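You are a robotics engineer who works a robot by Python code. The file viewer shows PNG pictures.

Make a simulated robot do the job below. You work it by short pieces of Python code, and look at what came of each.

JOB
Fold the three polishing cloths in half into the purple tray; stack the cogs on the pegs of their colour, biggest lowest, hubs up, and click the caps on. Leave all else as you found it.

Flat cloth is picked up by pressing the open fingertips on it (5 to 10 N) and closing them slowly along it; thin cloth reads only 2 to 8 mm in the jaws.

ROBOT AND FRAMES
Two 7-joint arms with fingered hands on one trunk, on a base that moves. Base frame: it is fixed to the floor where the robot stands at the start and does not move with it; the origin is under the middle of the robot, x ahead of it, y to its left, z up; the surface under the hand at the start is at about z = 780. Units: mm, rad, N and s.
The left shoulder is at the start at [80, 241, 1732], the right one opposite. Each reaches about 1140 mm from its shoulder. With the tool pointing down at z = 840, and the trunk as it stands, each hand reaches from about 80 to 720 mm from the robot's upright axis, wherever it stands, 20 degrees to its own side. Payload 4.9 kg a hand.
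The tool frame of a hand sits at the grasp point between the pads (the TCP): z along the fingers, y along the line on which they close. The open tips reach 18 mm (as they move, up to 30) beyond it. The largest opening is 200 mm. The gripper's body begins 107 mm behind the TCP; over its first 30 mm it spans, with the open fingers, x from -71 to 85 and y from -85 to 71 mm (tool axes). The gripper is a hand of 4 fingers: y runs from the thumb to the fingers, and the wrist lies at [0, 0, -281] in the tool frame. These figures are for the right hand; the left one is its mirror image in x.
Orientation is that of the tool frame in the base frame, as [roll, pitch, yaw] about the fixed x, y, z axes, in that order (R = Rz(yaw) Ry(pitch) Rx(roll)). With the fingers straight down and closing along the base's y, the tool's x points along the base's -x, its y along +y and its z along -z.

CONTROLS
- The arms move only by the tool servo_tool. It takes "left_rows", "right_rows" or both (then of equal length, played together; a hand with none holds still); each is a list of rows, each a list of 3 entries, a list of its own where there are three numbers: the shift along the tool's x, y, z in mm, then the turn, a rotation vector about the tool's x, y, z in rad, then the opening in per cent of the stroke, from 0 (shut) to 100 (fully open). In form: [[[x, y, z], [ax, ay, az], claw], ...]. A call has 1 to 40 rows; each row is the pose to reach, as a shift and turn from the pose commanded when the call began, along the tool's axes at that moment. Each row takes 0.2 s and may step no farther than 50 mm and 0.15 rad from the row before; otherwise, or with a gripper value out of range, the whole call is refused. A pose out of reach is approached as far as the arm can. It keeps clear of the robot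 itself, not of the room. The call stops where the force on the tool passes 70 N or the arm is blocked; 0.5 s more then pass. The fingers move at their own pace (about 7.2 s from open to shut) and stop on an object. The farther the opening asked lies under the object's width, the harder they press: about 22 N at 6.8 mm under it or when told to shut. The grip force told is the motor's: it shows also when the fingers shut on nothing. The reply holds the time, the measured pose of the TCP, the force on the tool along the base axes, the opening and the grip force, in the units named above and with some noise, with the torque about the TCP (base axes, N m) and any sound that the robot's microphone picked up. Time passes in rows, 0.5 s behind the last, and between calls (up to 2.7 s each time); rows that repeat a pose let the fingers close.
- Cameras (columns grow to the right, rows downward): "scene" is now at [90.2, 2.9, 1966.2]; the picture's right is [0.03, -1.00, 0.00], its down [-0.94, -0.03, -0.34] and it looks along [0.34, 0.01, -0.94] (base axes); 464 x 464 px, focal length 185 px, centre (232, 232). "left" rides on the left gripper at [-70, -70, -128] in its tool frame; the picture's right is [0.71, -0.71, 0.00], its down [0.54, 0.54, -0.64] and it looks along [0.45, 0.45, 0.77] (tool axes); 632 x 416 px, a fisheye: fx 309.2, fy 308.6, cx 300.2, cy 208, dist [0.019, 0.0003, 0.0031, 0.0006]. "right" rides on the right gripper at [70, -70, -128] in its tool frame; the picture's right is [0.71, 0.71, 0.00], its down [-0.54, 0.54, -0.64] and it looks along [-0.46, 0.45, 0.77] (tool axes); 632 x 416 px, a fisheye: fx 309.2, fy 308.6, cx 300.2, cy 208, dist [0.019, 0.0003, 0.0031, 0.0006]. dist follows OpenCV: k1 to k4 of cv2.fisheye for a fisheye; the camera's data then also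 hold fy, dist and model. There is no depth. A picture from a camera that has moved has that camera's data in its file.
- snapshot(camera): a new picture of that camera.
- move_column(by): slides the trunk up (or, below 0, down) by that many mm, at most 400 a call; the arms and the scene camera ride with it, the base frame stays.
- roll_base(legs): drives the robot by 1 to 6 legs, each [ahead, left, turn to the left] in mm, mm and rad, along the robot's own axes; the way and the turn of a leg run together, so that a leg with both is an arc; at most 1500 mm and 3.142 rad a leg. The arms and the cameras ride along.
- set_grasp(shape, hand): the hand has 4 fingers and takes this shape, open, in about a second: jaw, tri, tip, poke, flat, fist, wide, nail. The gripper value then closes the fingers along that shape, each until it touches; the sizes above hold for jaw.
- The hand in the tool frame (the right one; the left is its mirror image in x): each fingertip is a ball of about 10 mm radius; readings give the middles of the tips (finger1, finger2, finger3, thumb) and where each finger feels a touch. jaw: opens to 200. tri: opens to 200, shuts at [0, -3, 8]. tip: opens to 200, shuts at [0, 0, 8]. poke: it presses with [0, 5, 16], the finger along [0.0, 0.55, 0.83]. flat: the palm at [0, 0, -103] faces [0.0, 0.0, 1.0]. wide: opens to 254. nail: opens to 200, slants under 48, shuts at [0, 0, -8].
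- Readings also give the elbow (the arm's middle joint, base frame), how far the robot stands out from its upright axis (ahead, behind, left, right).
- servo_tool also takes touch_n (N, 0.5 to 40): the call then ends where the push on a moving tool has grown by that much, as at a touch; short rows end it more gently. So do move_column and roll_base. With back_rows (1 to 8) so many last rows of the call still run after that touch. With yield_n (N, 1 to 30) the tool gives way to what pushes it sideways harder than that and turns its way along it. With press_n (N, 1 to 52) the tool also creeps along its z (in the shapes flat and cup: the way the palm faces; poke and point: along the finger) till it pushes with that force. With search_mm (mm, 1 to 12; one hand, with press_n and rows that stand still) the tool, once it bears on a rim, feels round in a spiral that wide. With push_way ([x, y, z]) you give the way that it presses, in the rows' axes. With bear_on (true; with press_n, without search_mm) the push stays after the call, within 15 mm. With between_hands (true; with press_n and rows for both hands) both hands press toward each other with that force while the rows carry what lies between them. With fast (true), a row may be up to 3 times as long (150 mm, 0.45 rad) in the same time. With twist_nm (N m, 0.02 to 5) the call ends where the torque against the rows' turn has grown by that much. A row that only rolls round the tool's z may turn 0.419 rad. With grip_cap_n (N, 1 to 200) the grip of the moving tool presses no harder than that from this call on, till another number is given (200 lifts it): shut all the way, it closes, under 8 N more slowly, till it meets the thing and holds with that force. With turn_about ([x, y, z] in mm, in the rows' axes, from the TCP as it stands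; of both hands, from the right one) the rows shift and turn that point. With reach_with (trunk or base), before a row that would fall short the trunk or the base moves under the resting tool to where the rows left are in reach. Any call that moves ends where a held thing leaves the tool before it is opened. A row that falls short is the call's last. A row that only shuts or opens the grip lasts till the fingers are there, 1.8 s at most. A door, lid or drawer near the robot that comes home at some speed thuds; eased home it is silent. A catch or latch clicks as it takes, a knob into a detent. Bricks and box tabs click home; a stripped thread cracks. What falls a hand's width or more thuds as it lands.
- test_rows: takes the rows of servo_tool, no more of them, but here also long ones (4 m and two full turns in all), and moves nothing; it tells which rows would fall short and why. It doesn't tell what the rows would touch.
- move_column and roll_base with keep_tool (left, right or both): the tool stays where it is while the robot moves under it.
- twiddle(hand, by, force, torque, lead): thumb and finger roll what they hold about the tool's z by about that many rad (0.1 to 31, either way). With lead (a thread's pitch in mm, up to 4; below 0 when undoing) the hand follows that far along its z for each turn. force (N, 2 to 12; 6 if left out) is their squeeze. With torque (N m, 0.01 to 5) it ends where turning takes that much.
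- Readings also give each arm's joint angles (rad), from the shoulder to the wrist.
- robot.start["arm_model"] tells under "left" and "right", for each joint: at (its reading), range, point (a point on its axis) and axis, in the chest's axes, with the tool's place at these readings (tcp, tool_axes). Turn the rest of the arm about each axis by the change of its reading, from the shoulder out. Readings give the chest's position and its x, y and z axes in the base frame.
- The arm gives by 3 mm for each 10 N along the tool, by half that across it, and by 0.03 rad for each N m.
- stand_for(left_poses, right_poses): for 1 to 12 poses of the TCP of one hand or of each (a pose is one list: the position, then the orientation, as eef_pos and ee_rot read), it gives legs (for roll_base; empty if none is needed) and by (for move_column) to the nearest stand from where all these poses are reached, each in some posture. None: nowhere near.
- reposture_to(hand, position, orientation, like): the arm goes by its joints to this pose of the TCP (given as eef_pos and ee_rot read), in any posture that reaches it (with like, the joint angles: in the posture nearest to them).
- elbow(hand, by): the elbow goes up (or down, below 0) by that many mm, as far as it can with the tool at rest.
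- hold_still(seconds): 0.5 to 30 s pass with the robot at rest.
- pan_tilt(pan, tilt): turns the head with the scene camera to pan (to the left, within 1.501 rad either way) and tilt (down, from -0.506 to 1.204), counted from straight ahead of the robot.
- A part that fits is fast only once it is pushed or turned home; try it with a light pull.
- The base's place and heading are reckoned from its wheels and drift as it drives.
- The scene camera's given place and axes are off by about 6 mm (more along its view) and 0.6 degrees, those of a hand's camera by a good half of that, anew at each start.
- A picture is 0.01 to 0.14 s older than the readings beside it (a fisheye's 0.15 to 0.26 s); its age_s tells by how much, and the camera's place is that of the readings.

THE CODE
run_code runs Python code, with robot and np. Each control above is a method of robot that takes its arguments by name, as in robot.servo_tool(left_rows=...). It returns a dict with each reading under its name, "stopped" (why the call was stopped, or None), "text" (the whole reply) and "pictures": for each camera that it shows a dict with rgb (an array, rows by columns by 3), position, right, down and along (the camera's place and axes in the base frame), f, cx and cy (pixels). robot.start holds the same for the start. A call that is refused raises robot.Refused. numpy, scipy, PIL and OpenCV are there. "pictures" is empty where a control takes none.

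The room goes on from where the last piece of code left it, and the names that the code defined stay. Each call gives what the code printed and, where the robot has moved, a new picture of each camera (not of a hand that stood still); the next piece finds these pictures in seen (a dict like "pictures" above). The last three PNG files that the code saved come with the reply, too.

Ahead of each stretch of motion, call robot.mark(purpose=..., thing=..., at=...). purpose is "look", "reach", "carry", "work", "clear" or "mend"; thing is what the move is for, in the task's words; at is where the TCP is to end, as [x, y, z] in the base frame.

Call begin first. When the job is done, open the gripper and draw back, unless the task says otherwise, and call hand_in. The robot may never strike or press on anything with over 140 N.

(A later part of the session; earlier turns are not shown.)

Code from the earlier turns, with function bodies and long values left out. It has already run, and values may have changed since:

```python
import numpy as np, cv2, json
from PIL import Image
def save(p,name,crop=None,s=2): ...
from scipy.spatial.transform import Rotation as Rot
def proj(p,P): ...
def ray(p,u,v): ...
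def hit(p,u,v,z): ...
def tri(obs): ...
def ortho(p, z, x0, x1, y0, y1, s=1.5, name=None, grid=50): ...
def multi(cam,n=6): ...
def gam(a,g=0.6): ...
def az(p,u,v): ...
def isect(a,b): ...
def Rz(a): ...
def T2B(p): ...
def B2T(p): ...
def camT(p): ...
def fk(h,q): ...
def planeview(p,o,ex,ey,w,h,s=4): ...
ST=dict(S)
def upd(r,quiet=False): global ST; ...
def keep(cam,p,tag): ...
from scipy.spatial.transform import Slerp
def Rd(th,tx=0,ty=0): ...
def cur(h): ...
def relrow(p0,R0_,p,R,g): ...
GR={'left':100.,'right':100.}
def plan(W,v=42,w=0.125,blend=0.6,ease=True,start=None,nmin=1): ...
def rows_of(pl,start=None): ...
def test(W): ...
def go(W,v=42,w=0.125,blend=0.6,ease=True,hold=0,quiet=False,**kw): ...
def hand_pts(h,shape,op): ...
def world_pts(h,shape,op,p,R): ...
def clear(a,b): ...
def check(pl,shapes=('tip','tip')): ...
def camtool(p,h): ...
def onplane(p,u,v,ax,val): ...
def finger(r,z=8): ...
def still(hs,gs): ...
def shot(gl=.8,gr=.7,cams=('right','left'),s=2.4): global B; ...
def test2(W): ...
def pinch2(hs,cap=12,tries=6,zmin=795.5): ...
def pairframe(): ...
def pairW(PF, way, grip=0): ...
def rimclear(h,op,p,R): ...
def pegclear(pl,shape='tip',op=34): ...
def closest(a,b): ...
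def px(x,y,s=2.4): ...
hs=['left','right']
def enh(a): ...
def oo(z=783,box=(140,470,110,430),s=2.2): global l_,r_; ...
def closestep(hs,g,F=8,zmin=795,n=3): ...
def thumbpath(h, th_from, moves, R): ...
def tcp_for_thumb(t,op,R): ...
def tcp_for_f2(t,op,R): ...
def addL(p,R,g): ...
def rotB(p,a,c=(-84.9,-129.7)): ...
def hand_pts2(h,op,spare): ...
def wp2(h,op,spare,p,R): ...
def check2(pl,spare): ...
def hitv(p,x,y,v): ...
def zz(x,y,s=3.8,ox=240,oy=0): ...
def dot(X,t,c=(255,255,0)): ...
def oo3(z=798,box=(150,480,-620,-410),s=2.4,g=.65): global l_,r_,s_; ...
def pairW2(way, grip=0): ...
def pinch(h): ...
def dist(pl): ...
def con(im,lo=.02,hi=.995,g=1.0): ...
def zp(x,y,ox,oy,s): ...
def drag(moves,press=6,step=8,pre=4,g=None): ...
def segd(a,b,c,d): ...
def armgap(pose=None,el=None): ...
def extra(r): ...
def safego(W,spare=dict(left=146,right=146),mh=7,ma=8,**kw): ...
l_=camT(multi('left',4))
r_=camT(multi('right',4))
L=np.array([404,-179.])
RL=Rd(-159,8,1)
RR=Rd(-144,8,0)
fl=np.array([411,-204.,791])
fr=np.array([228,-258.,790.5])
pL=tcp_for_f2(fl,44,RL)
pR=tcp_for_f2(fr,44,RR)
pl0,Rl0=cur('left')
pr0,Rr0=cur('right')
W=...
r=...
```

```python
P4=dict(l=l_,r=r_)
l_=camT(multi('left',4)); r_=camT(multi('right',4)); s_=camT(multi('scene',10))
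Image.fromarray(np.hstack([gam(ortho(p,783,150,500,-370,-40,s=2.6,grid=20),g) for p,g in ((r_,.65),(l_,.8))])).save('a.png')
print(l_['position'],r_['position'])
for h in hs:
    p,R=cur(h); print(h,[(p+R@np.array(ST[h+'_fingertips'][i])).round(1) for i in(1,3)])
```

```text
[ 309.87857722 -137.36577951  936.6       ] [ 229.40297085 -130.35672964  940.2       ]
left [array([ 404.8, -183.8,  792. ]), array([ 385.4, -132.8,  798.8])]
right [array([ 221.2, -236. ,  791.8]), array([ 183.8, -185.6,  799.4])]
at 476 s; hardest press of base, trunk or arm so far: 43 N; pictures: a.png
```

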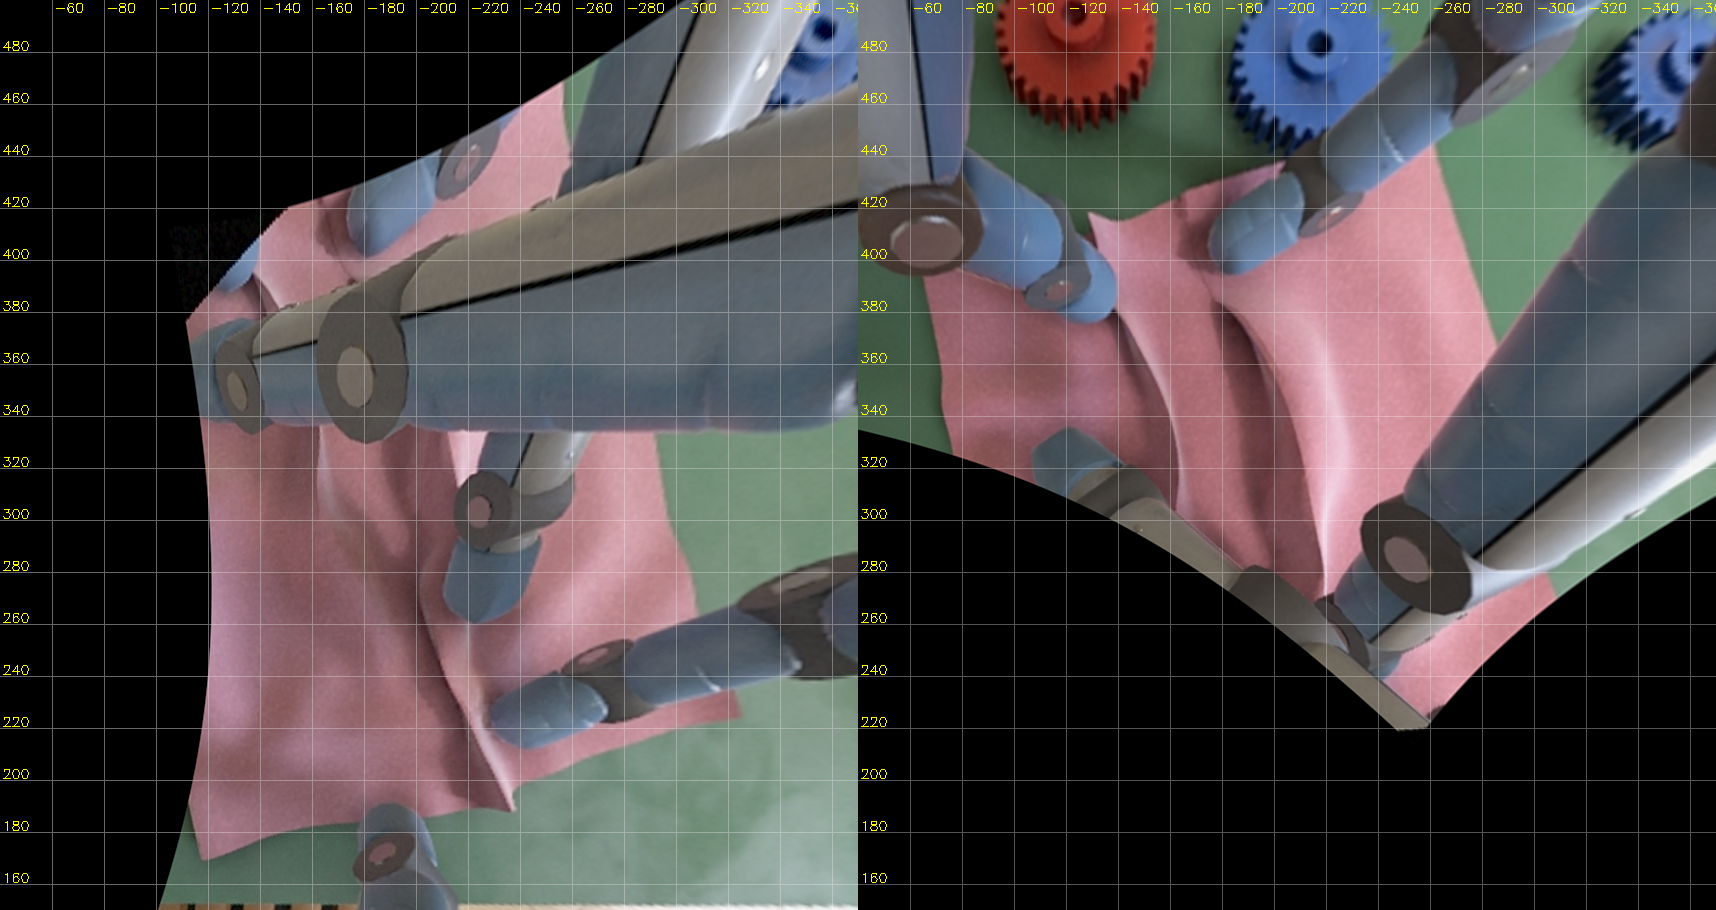

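```python
p0,R0=cur('left'); f2=np.array([405,-185.,790.5])
rows=[]
for tx,op,z in((5,47,790.5),(2,53,790.5),(0,56,790.5),(0,56,790.5)):
    R=Rd(-161,tx,1); rows.append((tcp_for_f2(np.r_[f2[:2],z],op,R),R,op/2))
R=Rd(-161,0,1); th=rows[-1][0]+R@[0,-38,8]; print('thumb',th)
for op in np.arange(61,97,5):
    rows.append((tcp_for_thumb(np.r_[th[:2],790],op,R),R,op/2))
rows.append(rows[-1]); pe=rows[-1][0]
rows+= [(pe+[0,0,6],R,48),(pe+[-1,3,13],R,48)]
pl={'left':rows}
c=check2(pl,dict(left=146,right=146)); print(c,min(armgap({'left':x}) for x in rows),pe)
if min(c)>=6:
    robot.mark(purpose='mend',thing='pink polishing cloth',at=T2B(pe).tolist())
    r=upd(robot.servo_tool(**rows_of(pl))); extra(r); GR['left']=48
    print(ST['left_fingertips'])
    l_=camT(multi('left',4)); r_=camT(multi('right',4))
    Image.fromarray(np.hstack([gam(ortho(p,783,150,500,-370,-40,s=2.6,grid=20),g) for p,g in ((r_,.65),(l_,.8))])).save('a.png')
    save(gam(l_['rgb'],.8),'l.png',None,2.4)
```

```text
thumb [ 380.25682026 -113.14058825  790.5       ]
[7, 1, -3, -3, -1, 2, 4, 6, 9, 11, 14, 16, 16, 15, 10] 63 [ 399.00776062 -168.02612122  797.99878156]
at 476 s; hardest press of base, trunk or arm so far: 43 N; pictures: none, as the robot has not moved
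```

```python
def pose_tips(f2,th,ty=0):
    f2=np.array(f2,float); th=np.array(th,float); d=f2-th; op=np.linalg.norm(d)-20
    t=-180+np.degrees(np.arctan2(d[0],-d[1])); tx=np.degrees(np.arcsin(-d[2]/np.linalg.norm(d)))
    R=Rd(t,tx,ty); return ((f2+th)/2-R@[0,0,8],R,op/2)
f0=np.array([405,-185.,790.5]); th=np.array([370,-119,790.]); f1=np.array([415,-223,790.])
rows=[pose_tips(f0,[380,-128,799],1),pose_tips(f0,[374,-123,797],1),pose_tips(f0,[370,-119,794],1),pose_tips(f0,th,1),pose_tips(f0,th,1)]
rows+=[pose_tips(f0+(f1-f0)*k/8,th,1) for k in range(1,9)]
rows.append(rows[-1]); pe,Re,ge=rows[-1]
rows+=[(pe+[0,0,7],Re,ge),(pe+[0,0,14],Re,ge)]
pl={'left':rows}
c=check2(pl,dict(left=146,right=146)); print(c,min(armgap({'left':x}) for x in rows),pe,ge)
if min(c)>=5:
    robot.mark(purpose='mend',thing='pink polishing cloth',at=T2B(pe).tolist())
    r=upd(robot.servo_tool(**rows_of(pl))); extra(r); GR['left']=ge
    print(ST['left_fingertips'])
    l_=camT(multi('left',4)); r_=camT(multi('right',4))
    Image.fromarray(np.hstack([gam(ortho(p,783,150,500,-370,-40,s=2.6,grid=20),g) for p,g in ((r_,.65),(l_,.8))])).save('a.png')
    save(gam(l_['rgb'],.8),'l.png',None,2.4)
```

```text
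[20, 18, 14, 10, 10, 11, 12, 13, 14, 16, 16, 15, 15, 15, 14, 15] 57 [ 392.37186162 -171.05544449  797.99878156] 46.65906811799855
t=480.0 stopped=None
 left T[ 391.9 -169.8  810.8] F[ 0.2 -0.1  0.6] open 91.5 grip 0.0
 right T[ 203.4 -212.3  803.8] F[ 0.5 -1.3 -0.9] open 43.9 grip 0.0
[] armgap 55
[[-145.6, -1.3, -13.2], [-0.2, 55.9, 8.3], [140.8, -0.2, -9.6], [0.6, -55.7, 8.1]]
at 480 s; hardest press of base, trunk or arm so far: 43 N; pictures: scene, left, a.png, l.png
```

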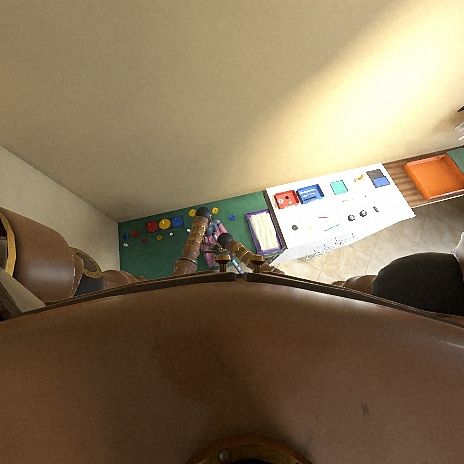

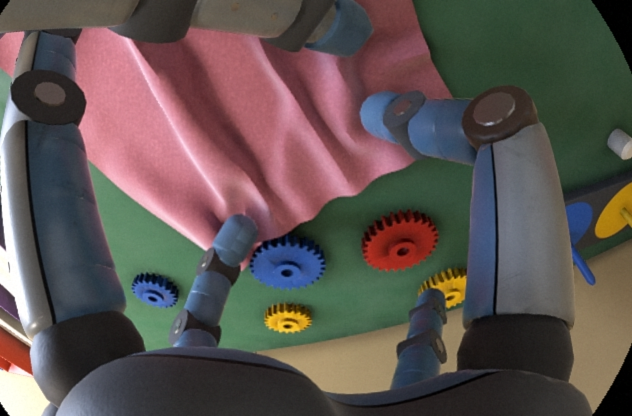

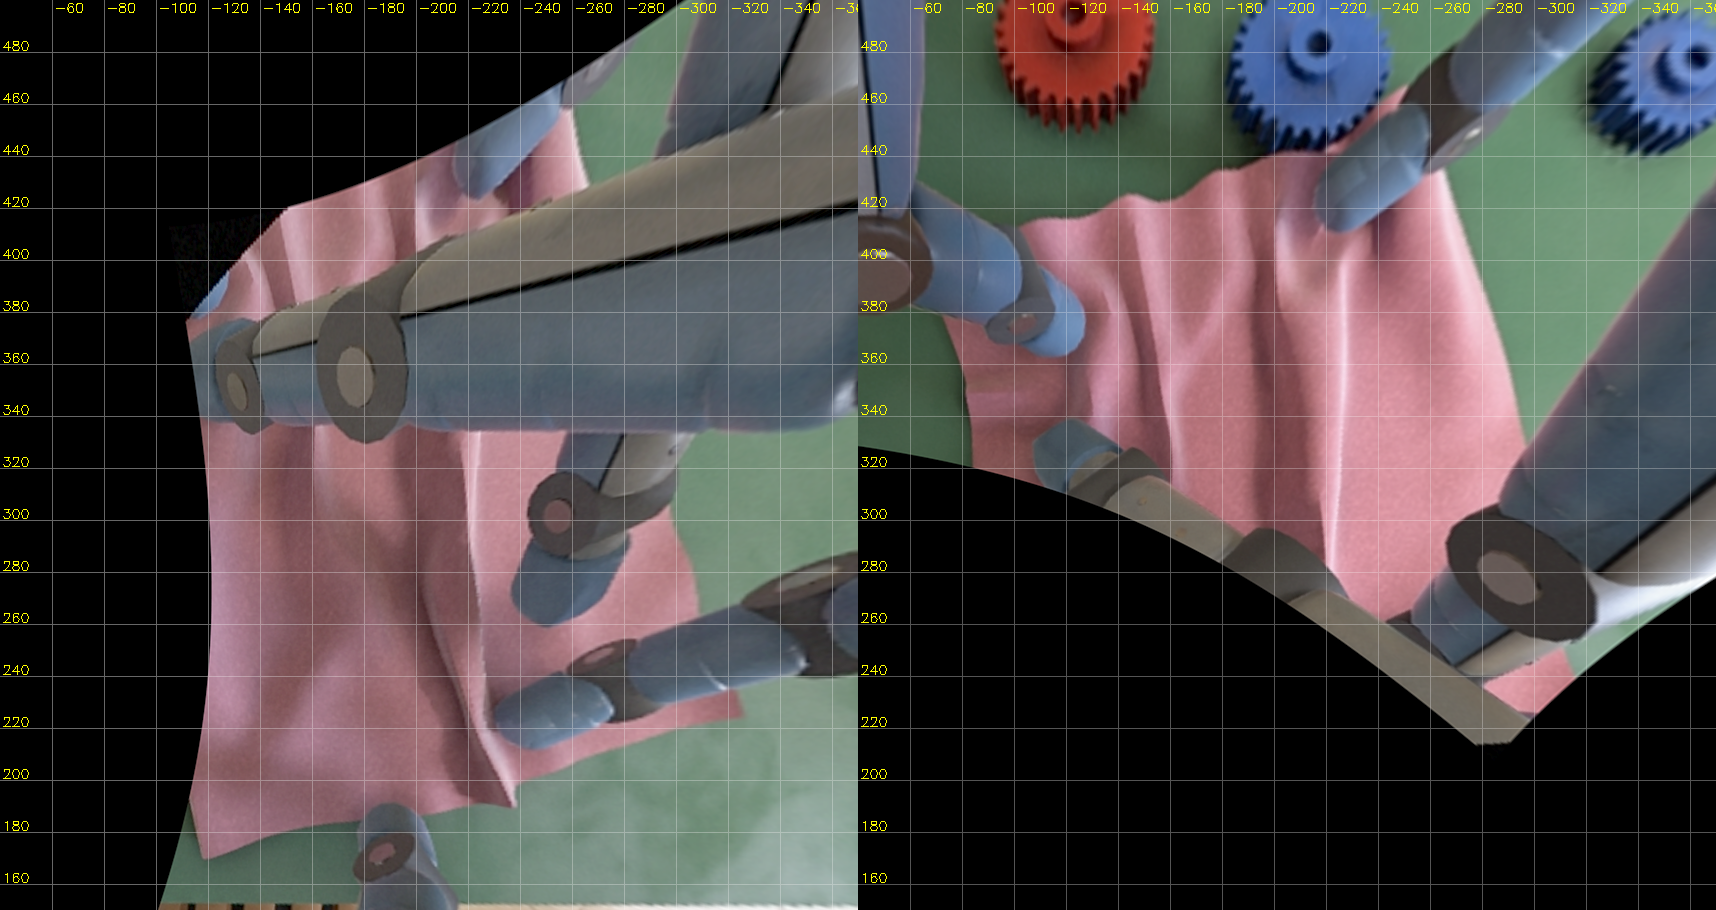

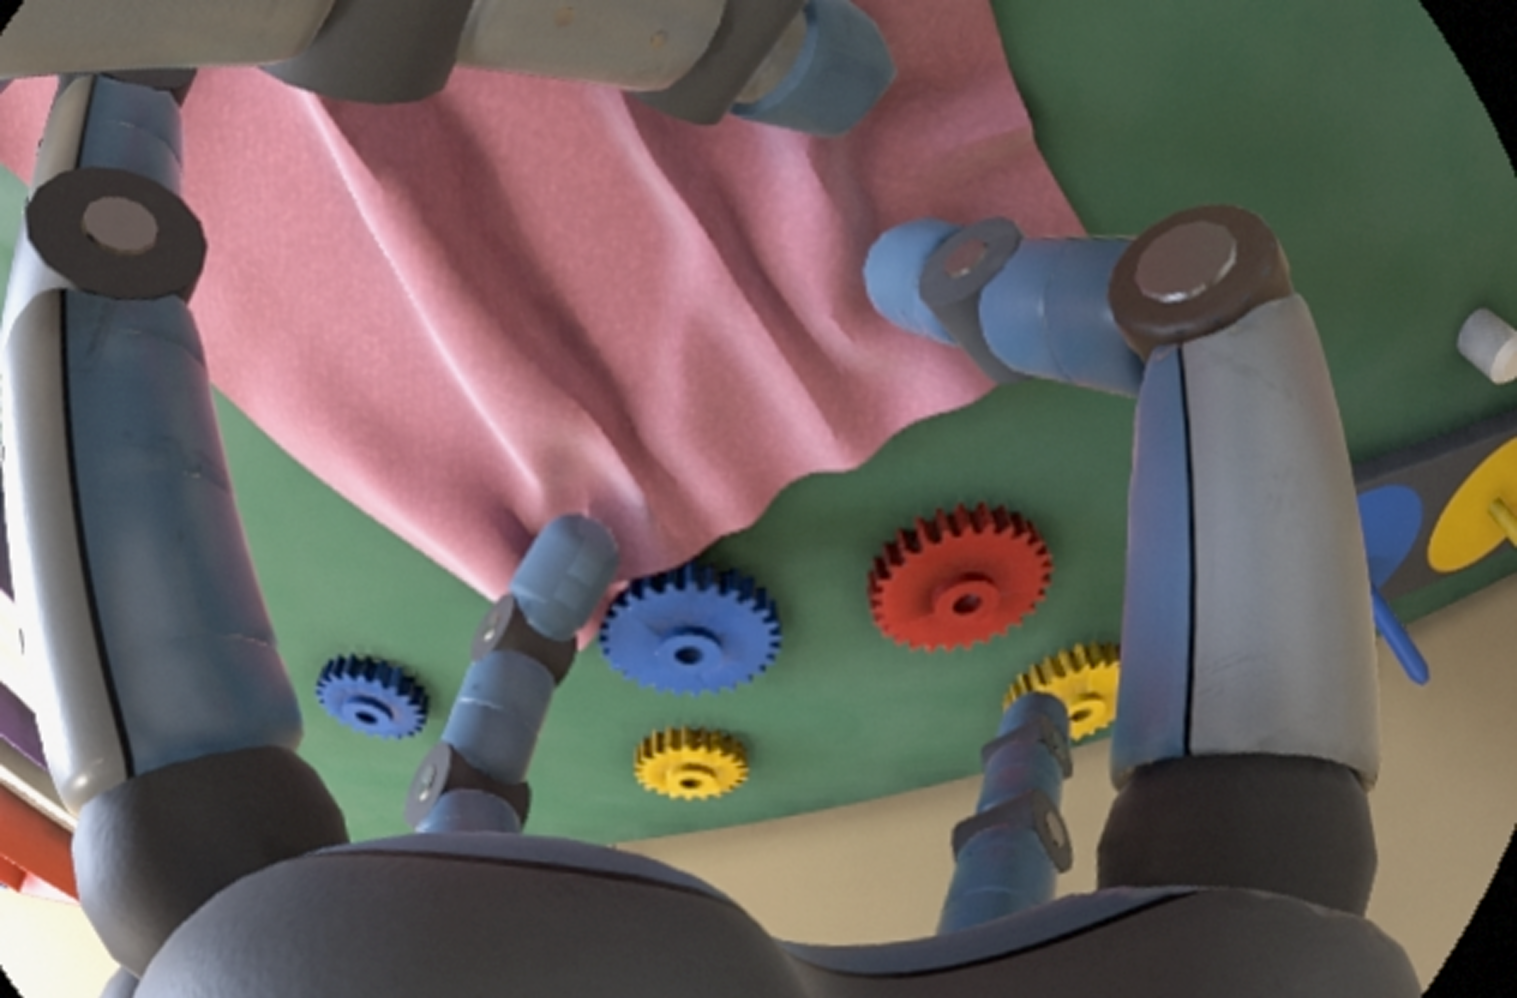

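```python
RL=Rd(-163,0,0.5); L=np.array([405,-180.])
pl0,Rl0=cur('left'); pr0,Rr0=cur('right'); N=15
zs=[813,815,815,815,815,815,815,815,815,814,812,808,803,800,799.3]
pl={'left':[],'right':[]}
for i in range(N):
    t=np.clip((i+1)/10,0,1); t=t*t*(3-2*t)
    pl['left'].append((np.r_[pl0[:2]*(1-t)+L*t,zs[i]],Slerp([0,1],Rot.from_matrix([Rl0,RL]))(t).as_matrix(),16))
    s=np.clip((i-8)/5,0,1)
    pl['right'].append((np.r_[pr0[:2]+np.array([-0.27,0.96])*11*s,pr0[2]-2.0*np.clip((i-5)/3,0,1)],Rr0,22))
c=check2(pl,dict(left=146,right=146)); print(c,min(armgap({h:pl[h][i] for h in pl}) for i in range(N)))
if min(c)>=5:
    robot.mark(purpose='reach',thing='pink polishing cloth',at=T2B(np.r_[L,799.]).tolist())
    r=upd(robot.servo_tool(**rows_of(pl))); extra(r); GR.update(left=16,right=22)
    print(ST['left_fingertips'],ST['right_fingertips'])
    shot(s=2.4)
```

```text
[16, 17, 18, 19, 19, 20, 20, 21, 21, 23, 23, 22, 21, 20, 20] 47
t=483.4 stopped=None
 left T[ 405.2 -180.3  800. ] F[-0.6  0.4  3.7] open 32.0 grip 0.1
 right T[ 201.  -201.7  802.8] F[ 1.6 -4.   3.8] open 43.2 grip 0.0
[] armgap 54
[[-145.6, -0.1, -13.3], [-0.2, 24.7, 7.4], [146.0, 0.5, -12.8], [0.3, -26.6, 7.9]] [[145.8, 0.3, -12.7], [1.0, 31.6, 7.4], [-144.5, 0.3, -13.1], [-0.1, -32.2, 9.3]]
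at 483 s; hardest press of base, trunk or arm so far: 43 N; pictures: scene, right, left, r.png, l.png
```

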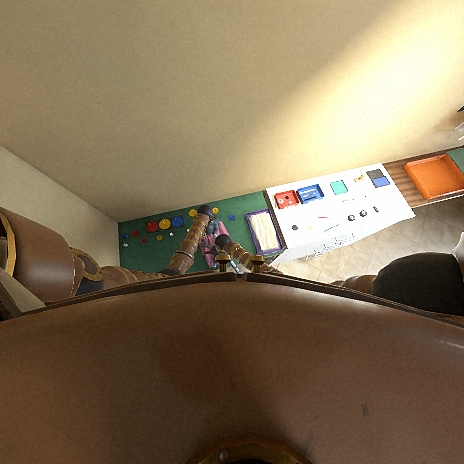

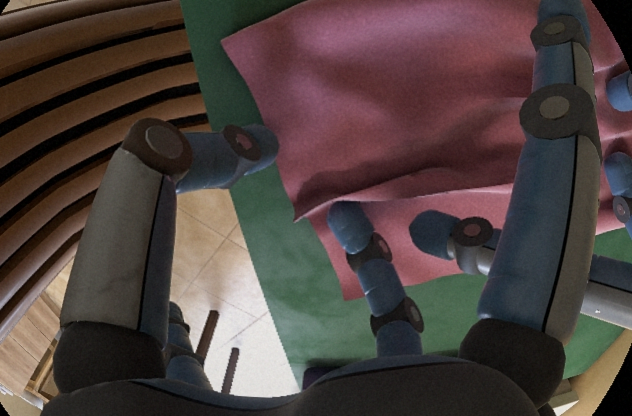

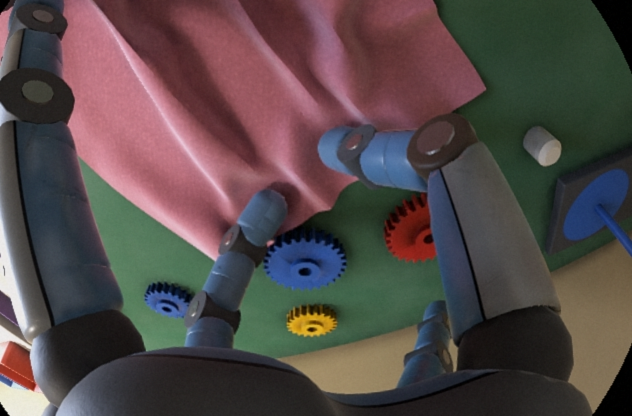

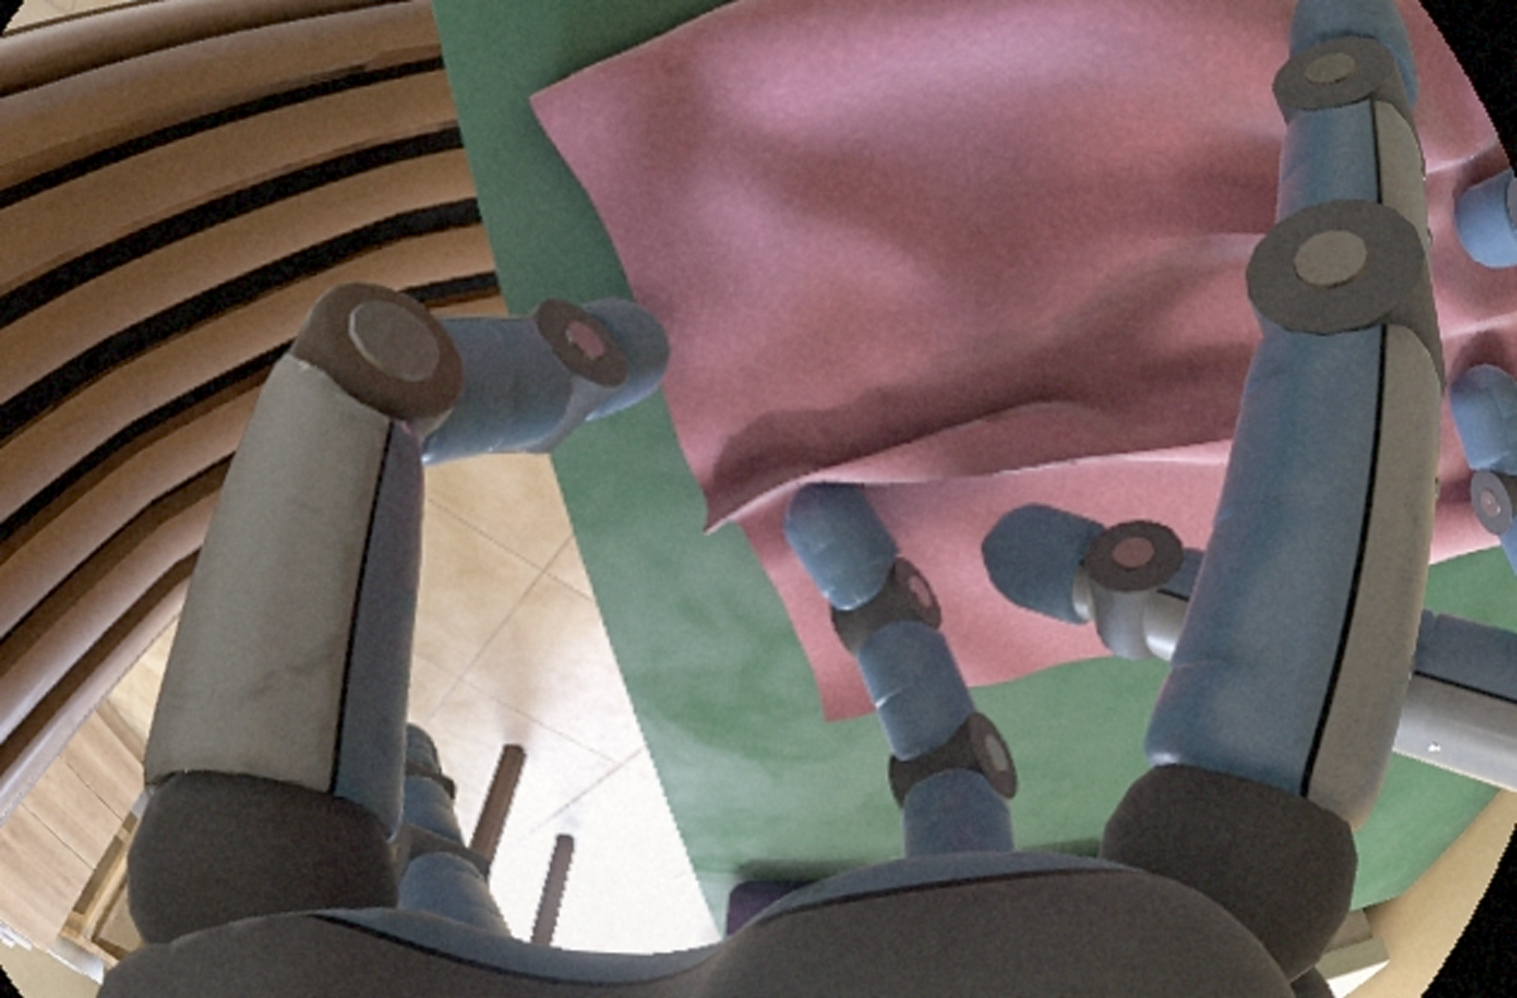

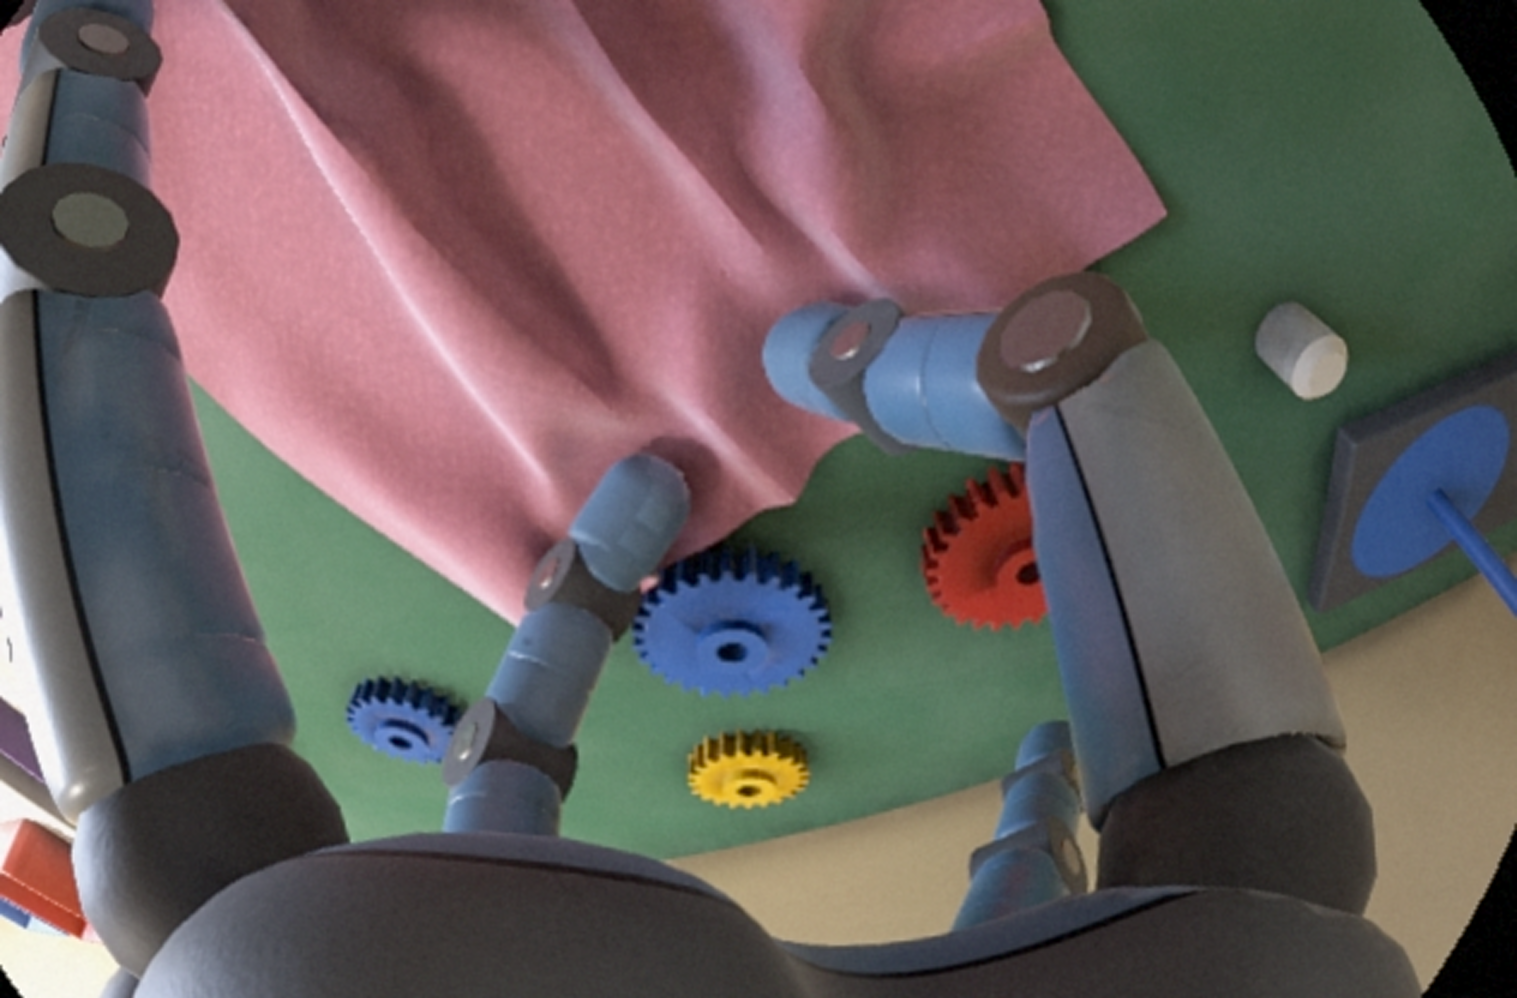

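```python
p0,R0=cur('left')
rows=[(np.r_[p0[:2],z],R0,g) for z,g in((798.8,16),(797.8,13.5),(796.6,11),(795.4,8.5),(794.4,6),(793.8,4),(793.6,4))]
robot.mark(purpose='work',thing='pink polishing cloth',at=T2B(np.r_[p0[:2],794.]).tolist())
r=upd(robot.servo_tool(**rows_of({'left':rows}))); extra(r); GR['left']=4
print(ST['left_fingertips'])
shot(s=2.4)
```

```text
t=485.4 stopped=None
 left T[ 405.2 -179.6  795.7] F[-1.1  1.5 10.7] open 17.7 grip 12.0
 right T[ 201.2 -200.8  803.2] F[ 2.1 -2.9  3.6] open 43.2 grip 0.0
[] armgap 55
[[-119.7, 1.0, 4.7], [0.0, 8.4, 2.3], [116.4, -0.4, 6.2], [-0.2, -10.7, 3.8]]
at 488 s; hardest press of base, trunk or arm so far: 43 N; pictures: scene, left, r.png, l.png
```

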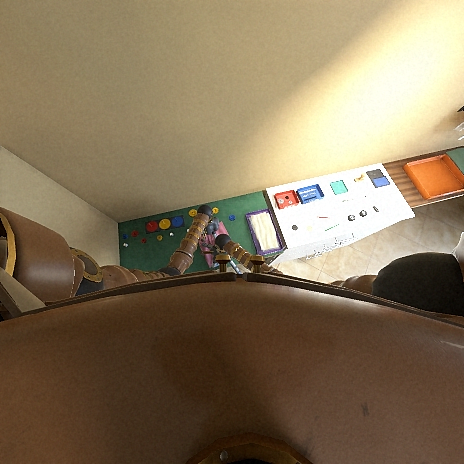

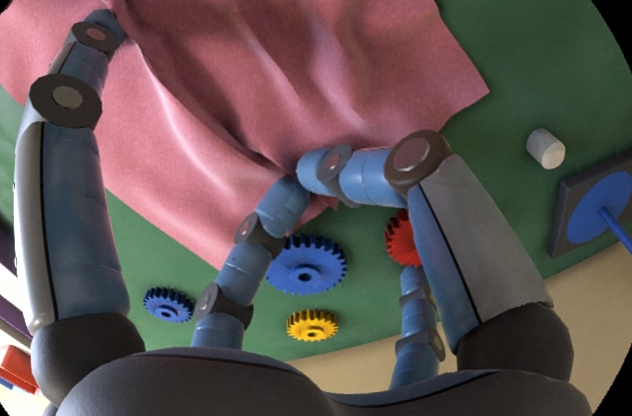

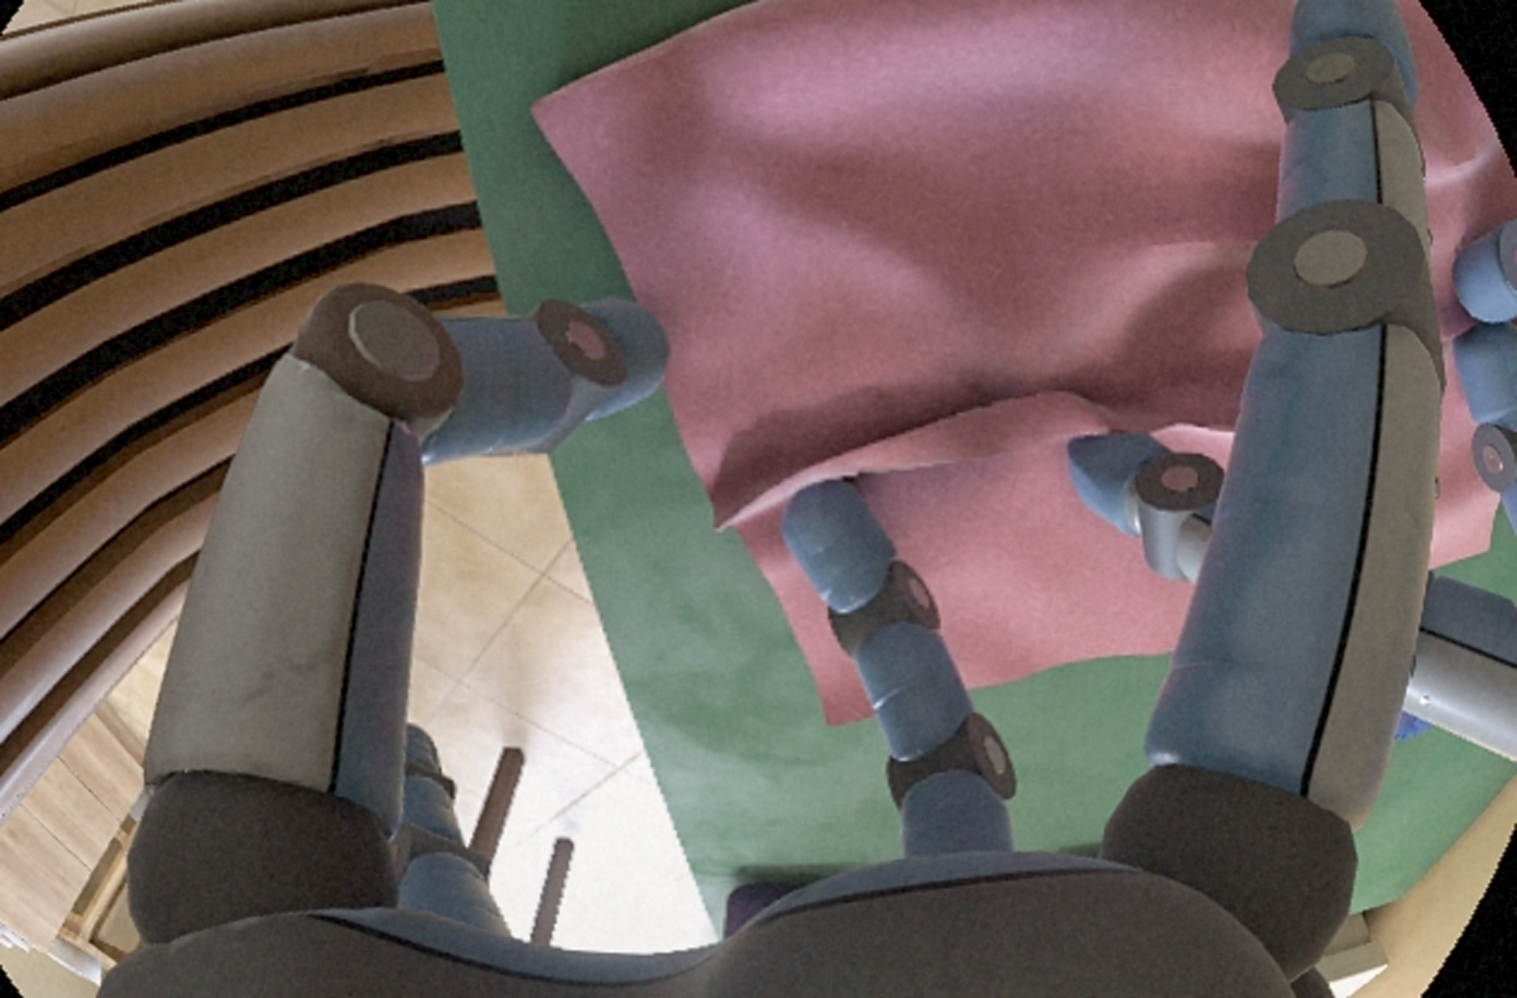

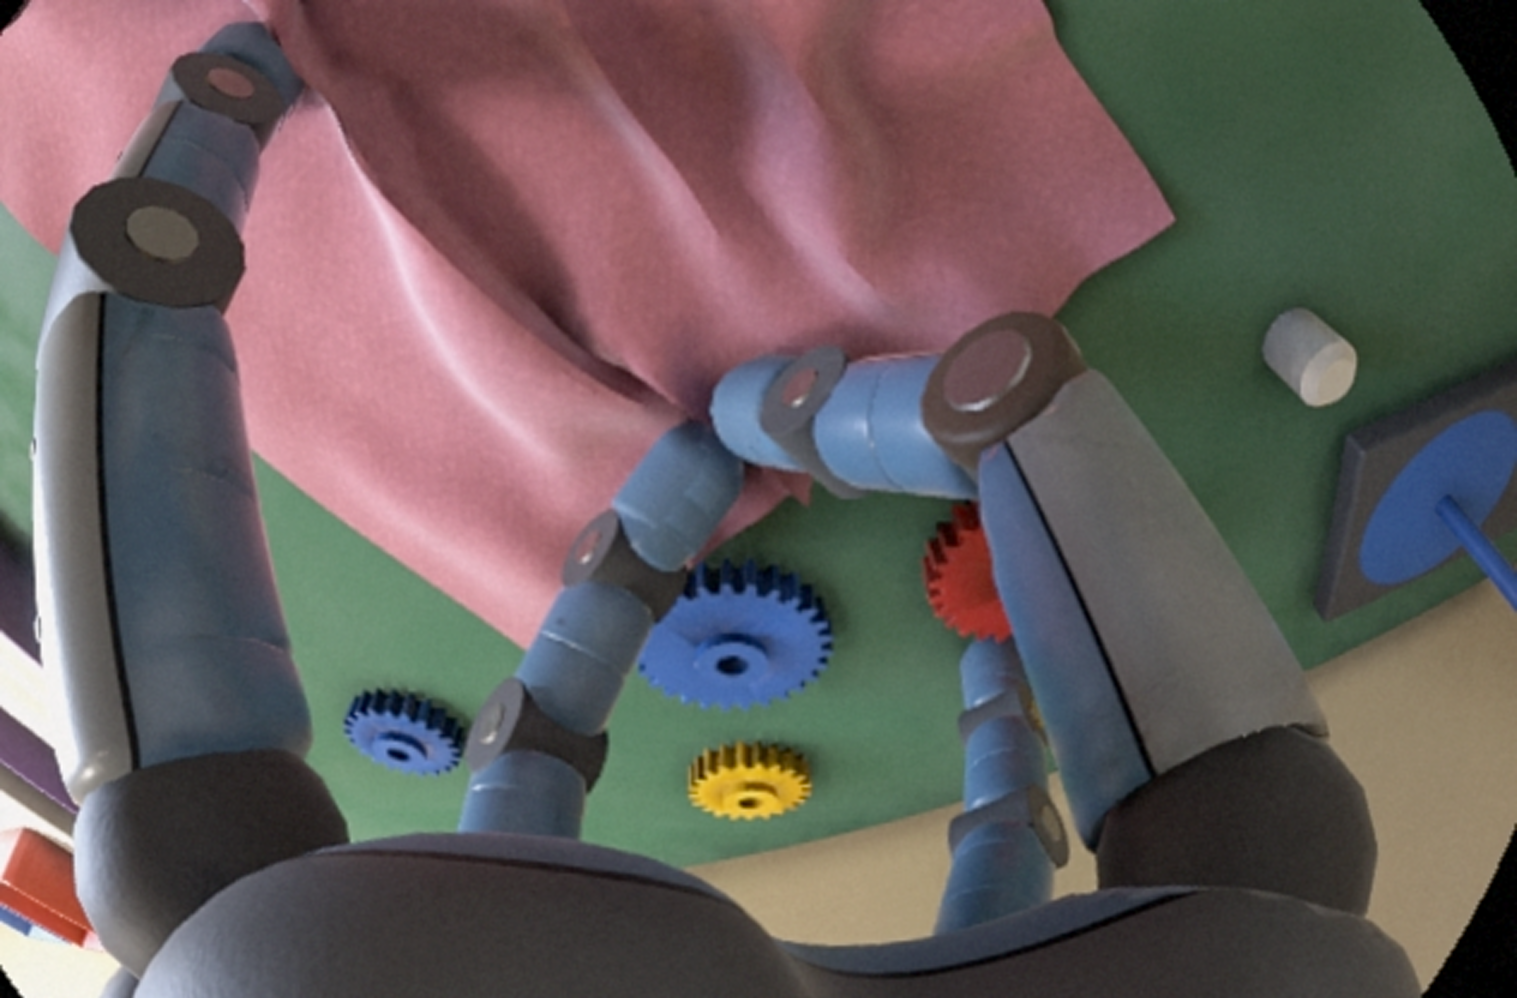

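```python
pl0,Rl0=cur('left'); pr0,Rr0=cur('right'); f2=pr0+Rr0@[0,31.6,8]; print(f2)
f2[2]=793.3
rows=[]
ops=[43,38,33,28,23,18,13,8,8]
for i,op in enumerate(ops):
    t=min(1,i/4); R=Rd(-144-9*t,8-6*t,-2*t); rows.append((tcp_for_f2(f2,max(op-(4 if i==8 else 0),4) if i>=7 else op,R),R,op/2))
pl={'right':rows}
c=check2(pl,dict(left=118,right=146)); print(c,min(armgap({'right':x}) for x in rows),rows[-1][0])
if min(c)>=5:
    robot.mark(purpose='work',thing='pink polishing cloth',at=T2B(rows[-1][0]).tolist())
    r=upd(robot.servo_tool(**rows_of(pl))); extra(r); GR['right']=4
    print(ST['right_fingertips'])
    shot(s=2.4)
```

```text
[ 218.94567604 -225.14787463  790.88102673]
[28, 28, 28, 27, 23, 20, 18, 15, 13] 39 [ 213.87654929 -214.58417124  801.70905016]
t=490.9 stopped=None
 left T[ 405.3 -179.6  795.9] F[-1.9  1.9 11.3] open 16.7 grip 11.8
 right T[ 213.8 -215.   800.3] F[-0.3  0.5 -0.4] open 12.2 grip 12.1
[] armgap 43
[[135.1, 0.0, -4.5], [-0.4, 10.3, 4.0], [-137.9, -0.4, -5.9], [-0.1, -10.3, 4.3]]
at 493 s; hardest press of base, trunk or arm so far: 43 N; pictures: scene, right, r.png, l.png
```

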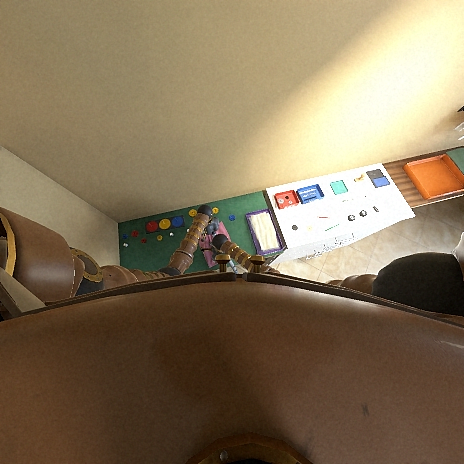

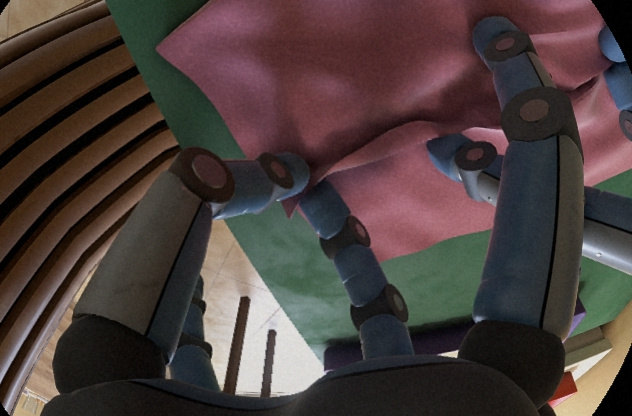

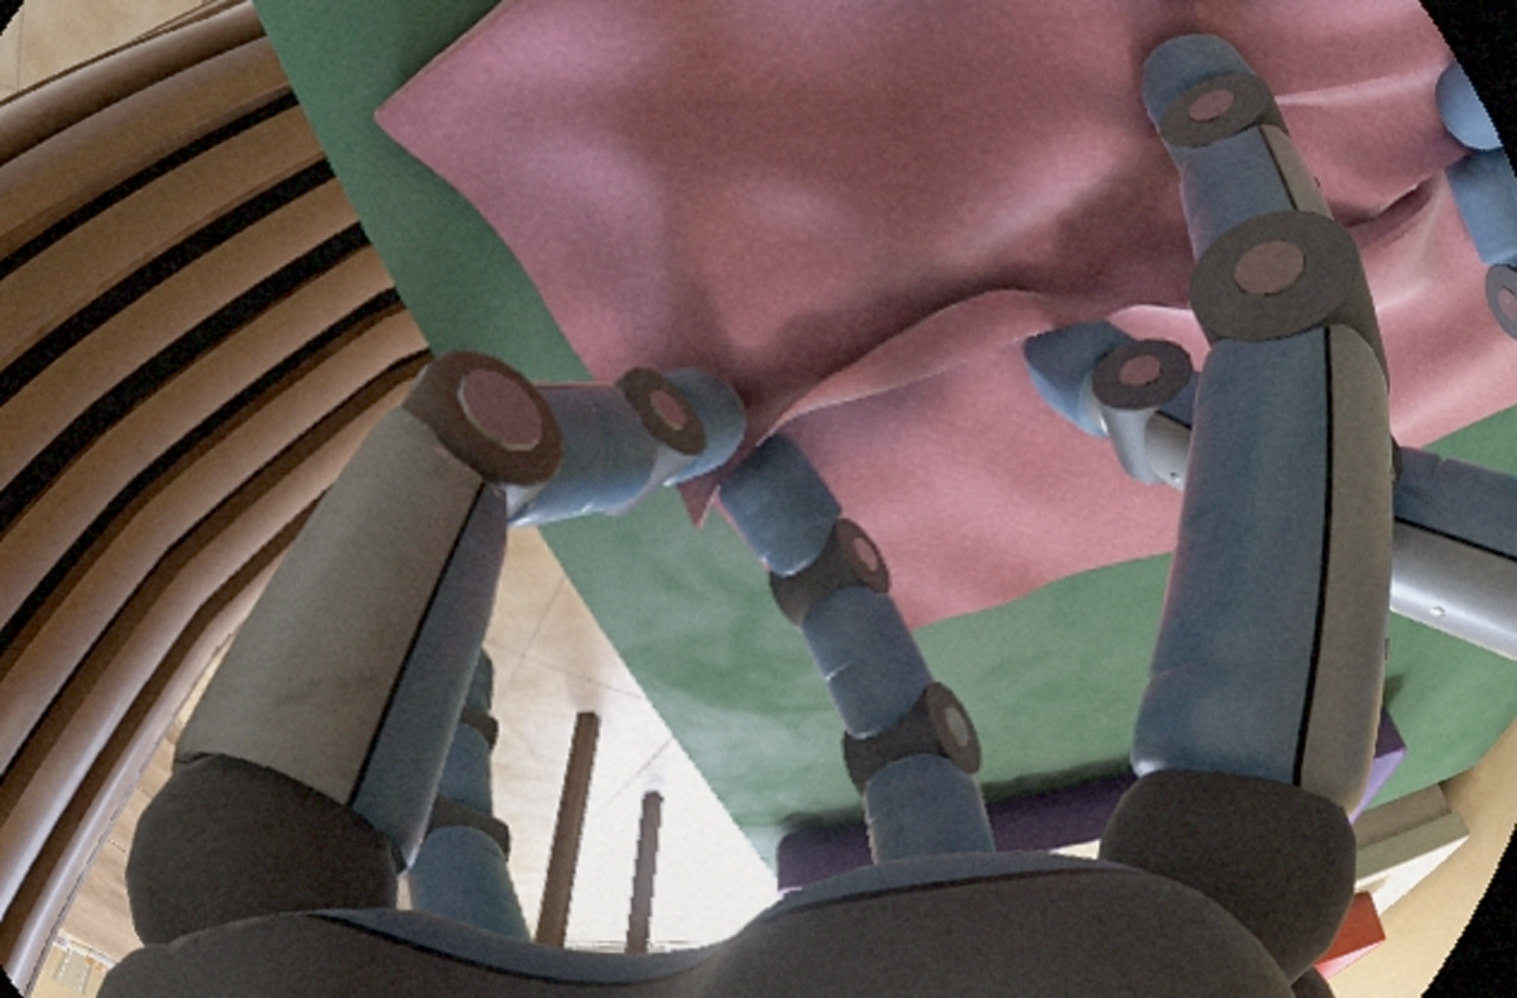

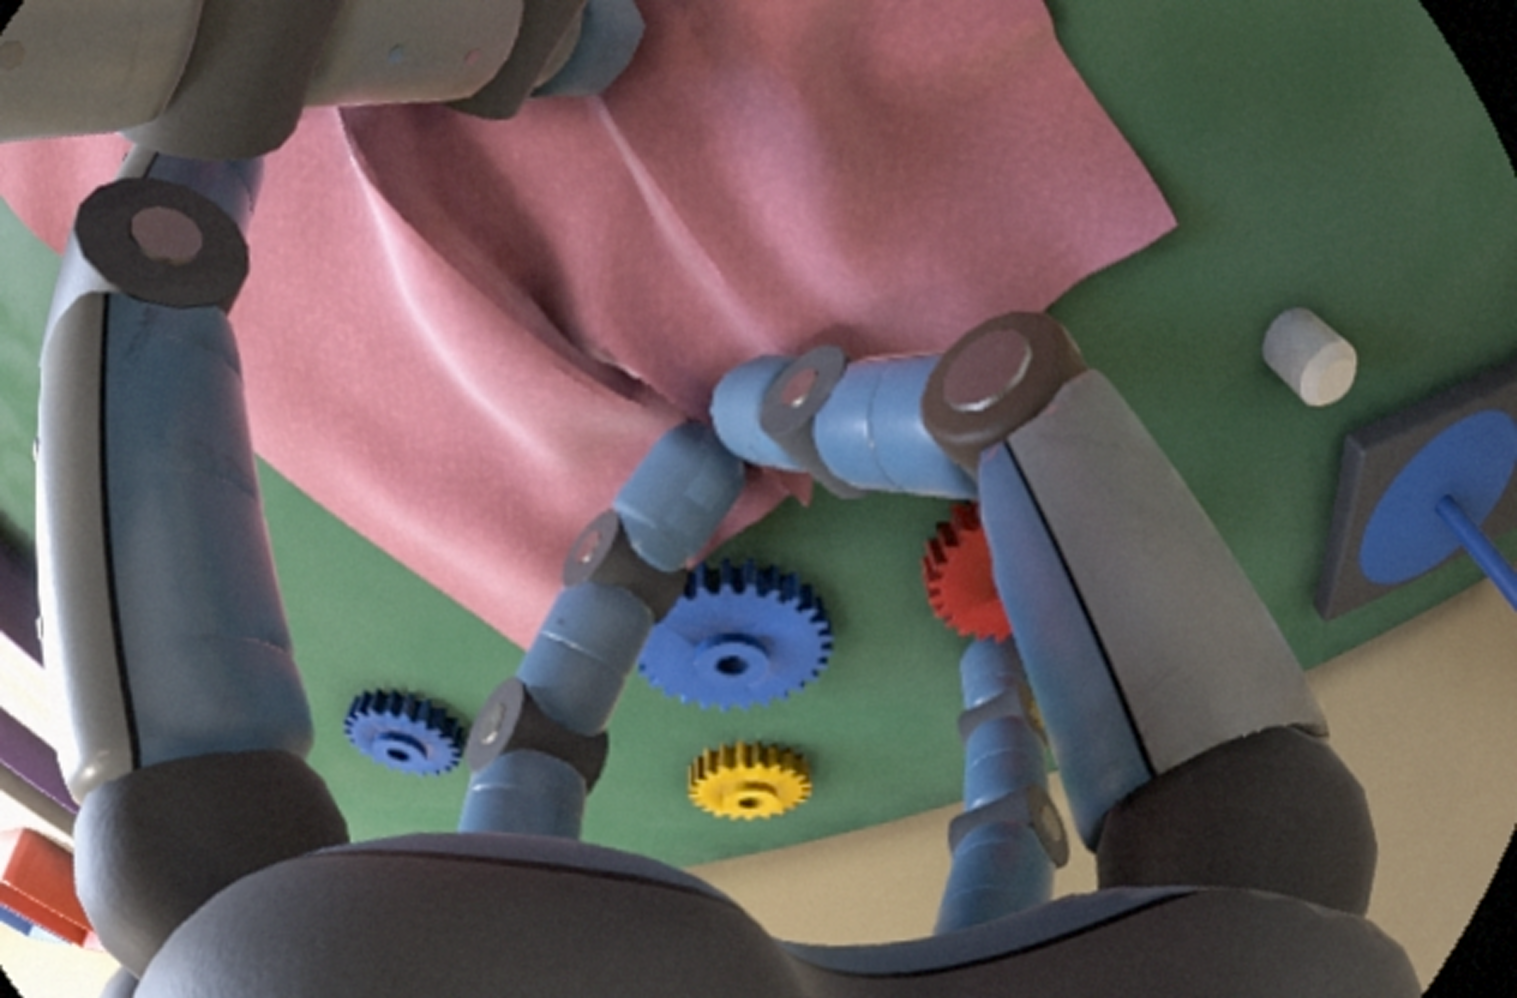

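```python
pl0,Rl0=cur('left'); pr0,Rr0=cur('right')
W={'left':[(pl0+[0,0,8],Rl0,4),((pl0[0],pl0[1],824),Rl0,0)],'right':[(pr0+[0,0,6],Rr0,0),((pr0[0],pr0[1],824),Rr0,0)]}
robot.mark(purpose='carry',thing='pink polishing cloth',at=T2B(np.r_[pl0[:2],824.]).tolist())
r=go(W,v=7); extra(r); print(ST['left_fingertips'],ST['right_fingertips'])
shot(s=2.4)
```

```text
t=495.9 stopped=None
 left T[ 404.5 -180.4  820.3] F[ 0.4 -0.1  0.8] open 16.0 grip 11.9
 right T[ 213.6 -214.9  823.7] F[ 0.2 -0.2 -1.7] open 5.4 grip 11.8
[] armgap 35
[[-115.7, 0.0, 5.9], [-0.2, 6.8, 1.6], [116.4, -0.4, 6.2], [-0.2, -10.7, 3.8]] [[119.0, 0.0, 5.4], [-0.3, 9.7, 8.0], [-123.4, 0.0, 3.9], [0.7, -8.6, 6.9]]
at 497 s; hardest press of base, trunk or arm so far: 43 N; pictures: scene, right, left, r.png, l.png
```

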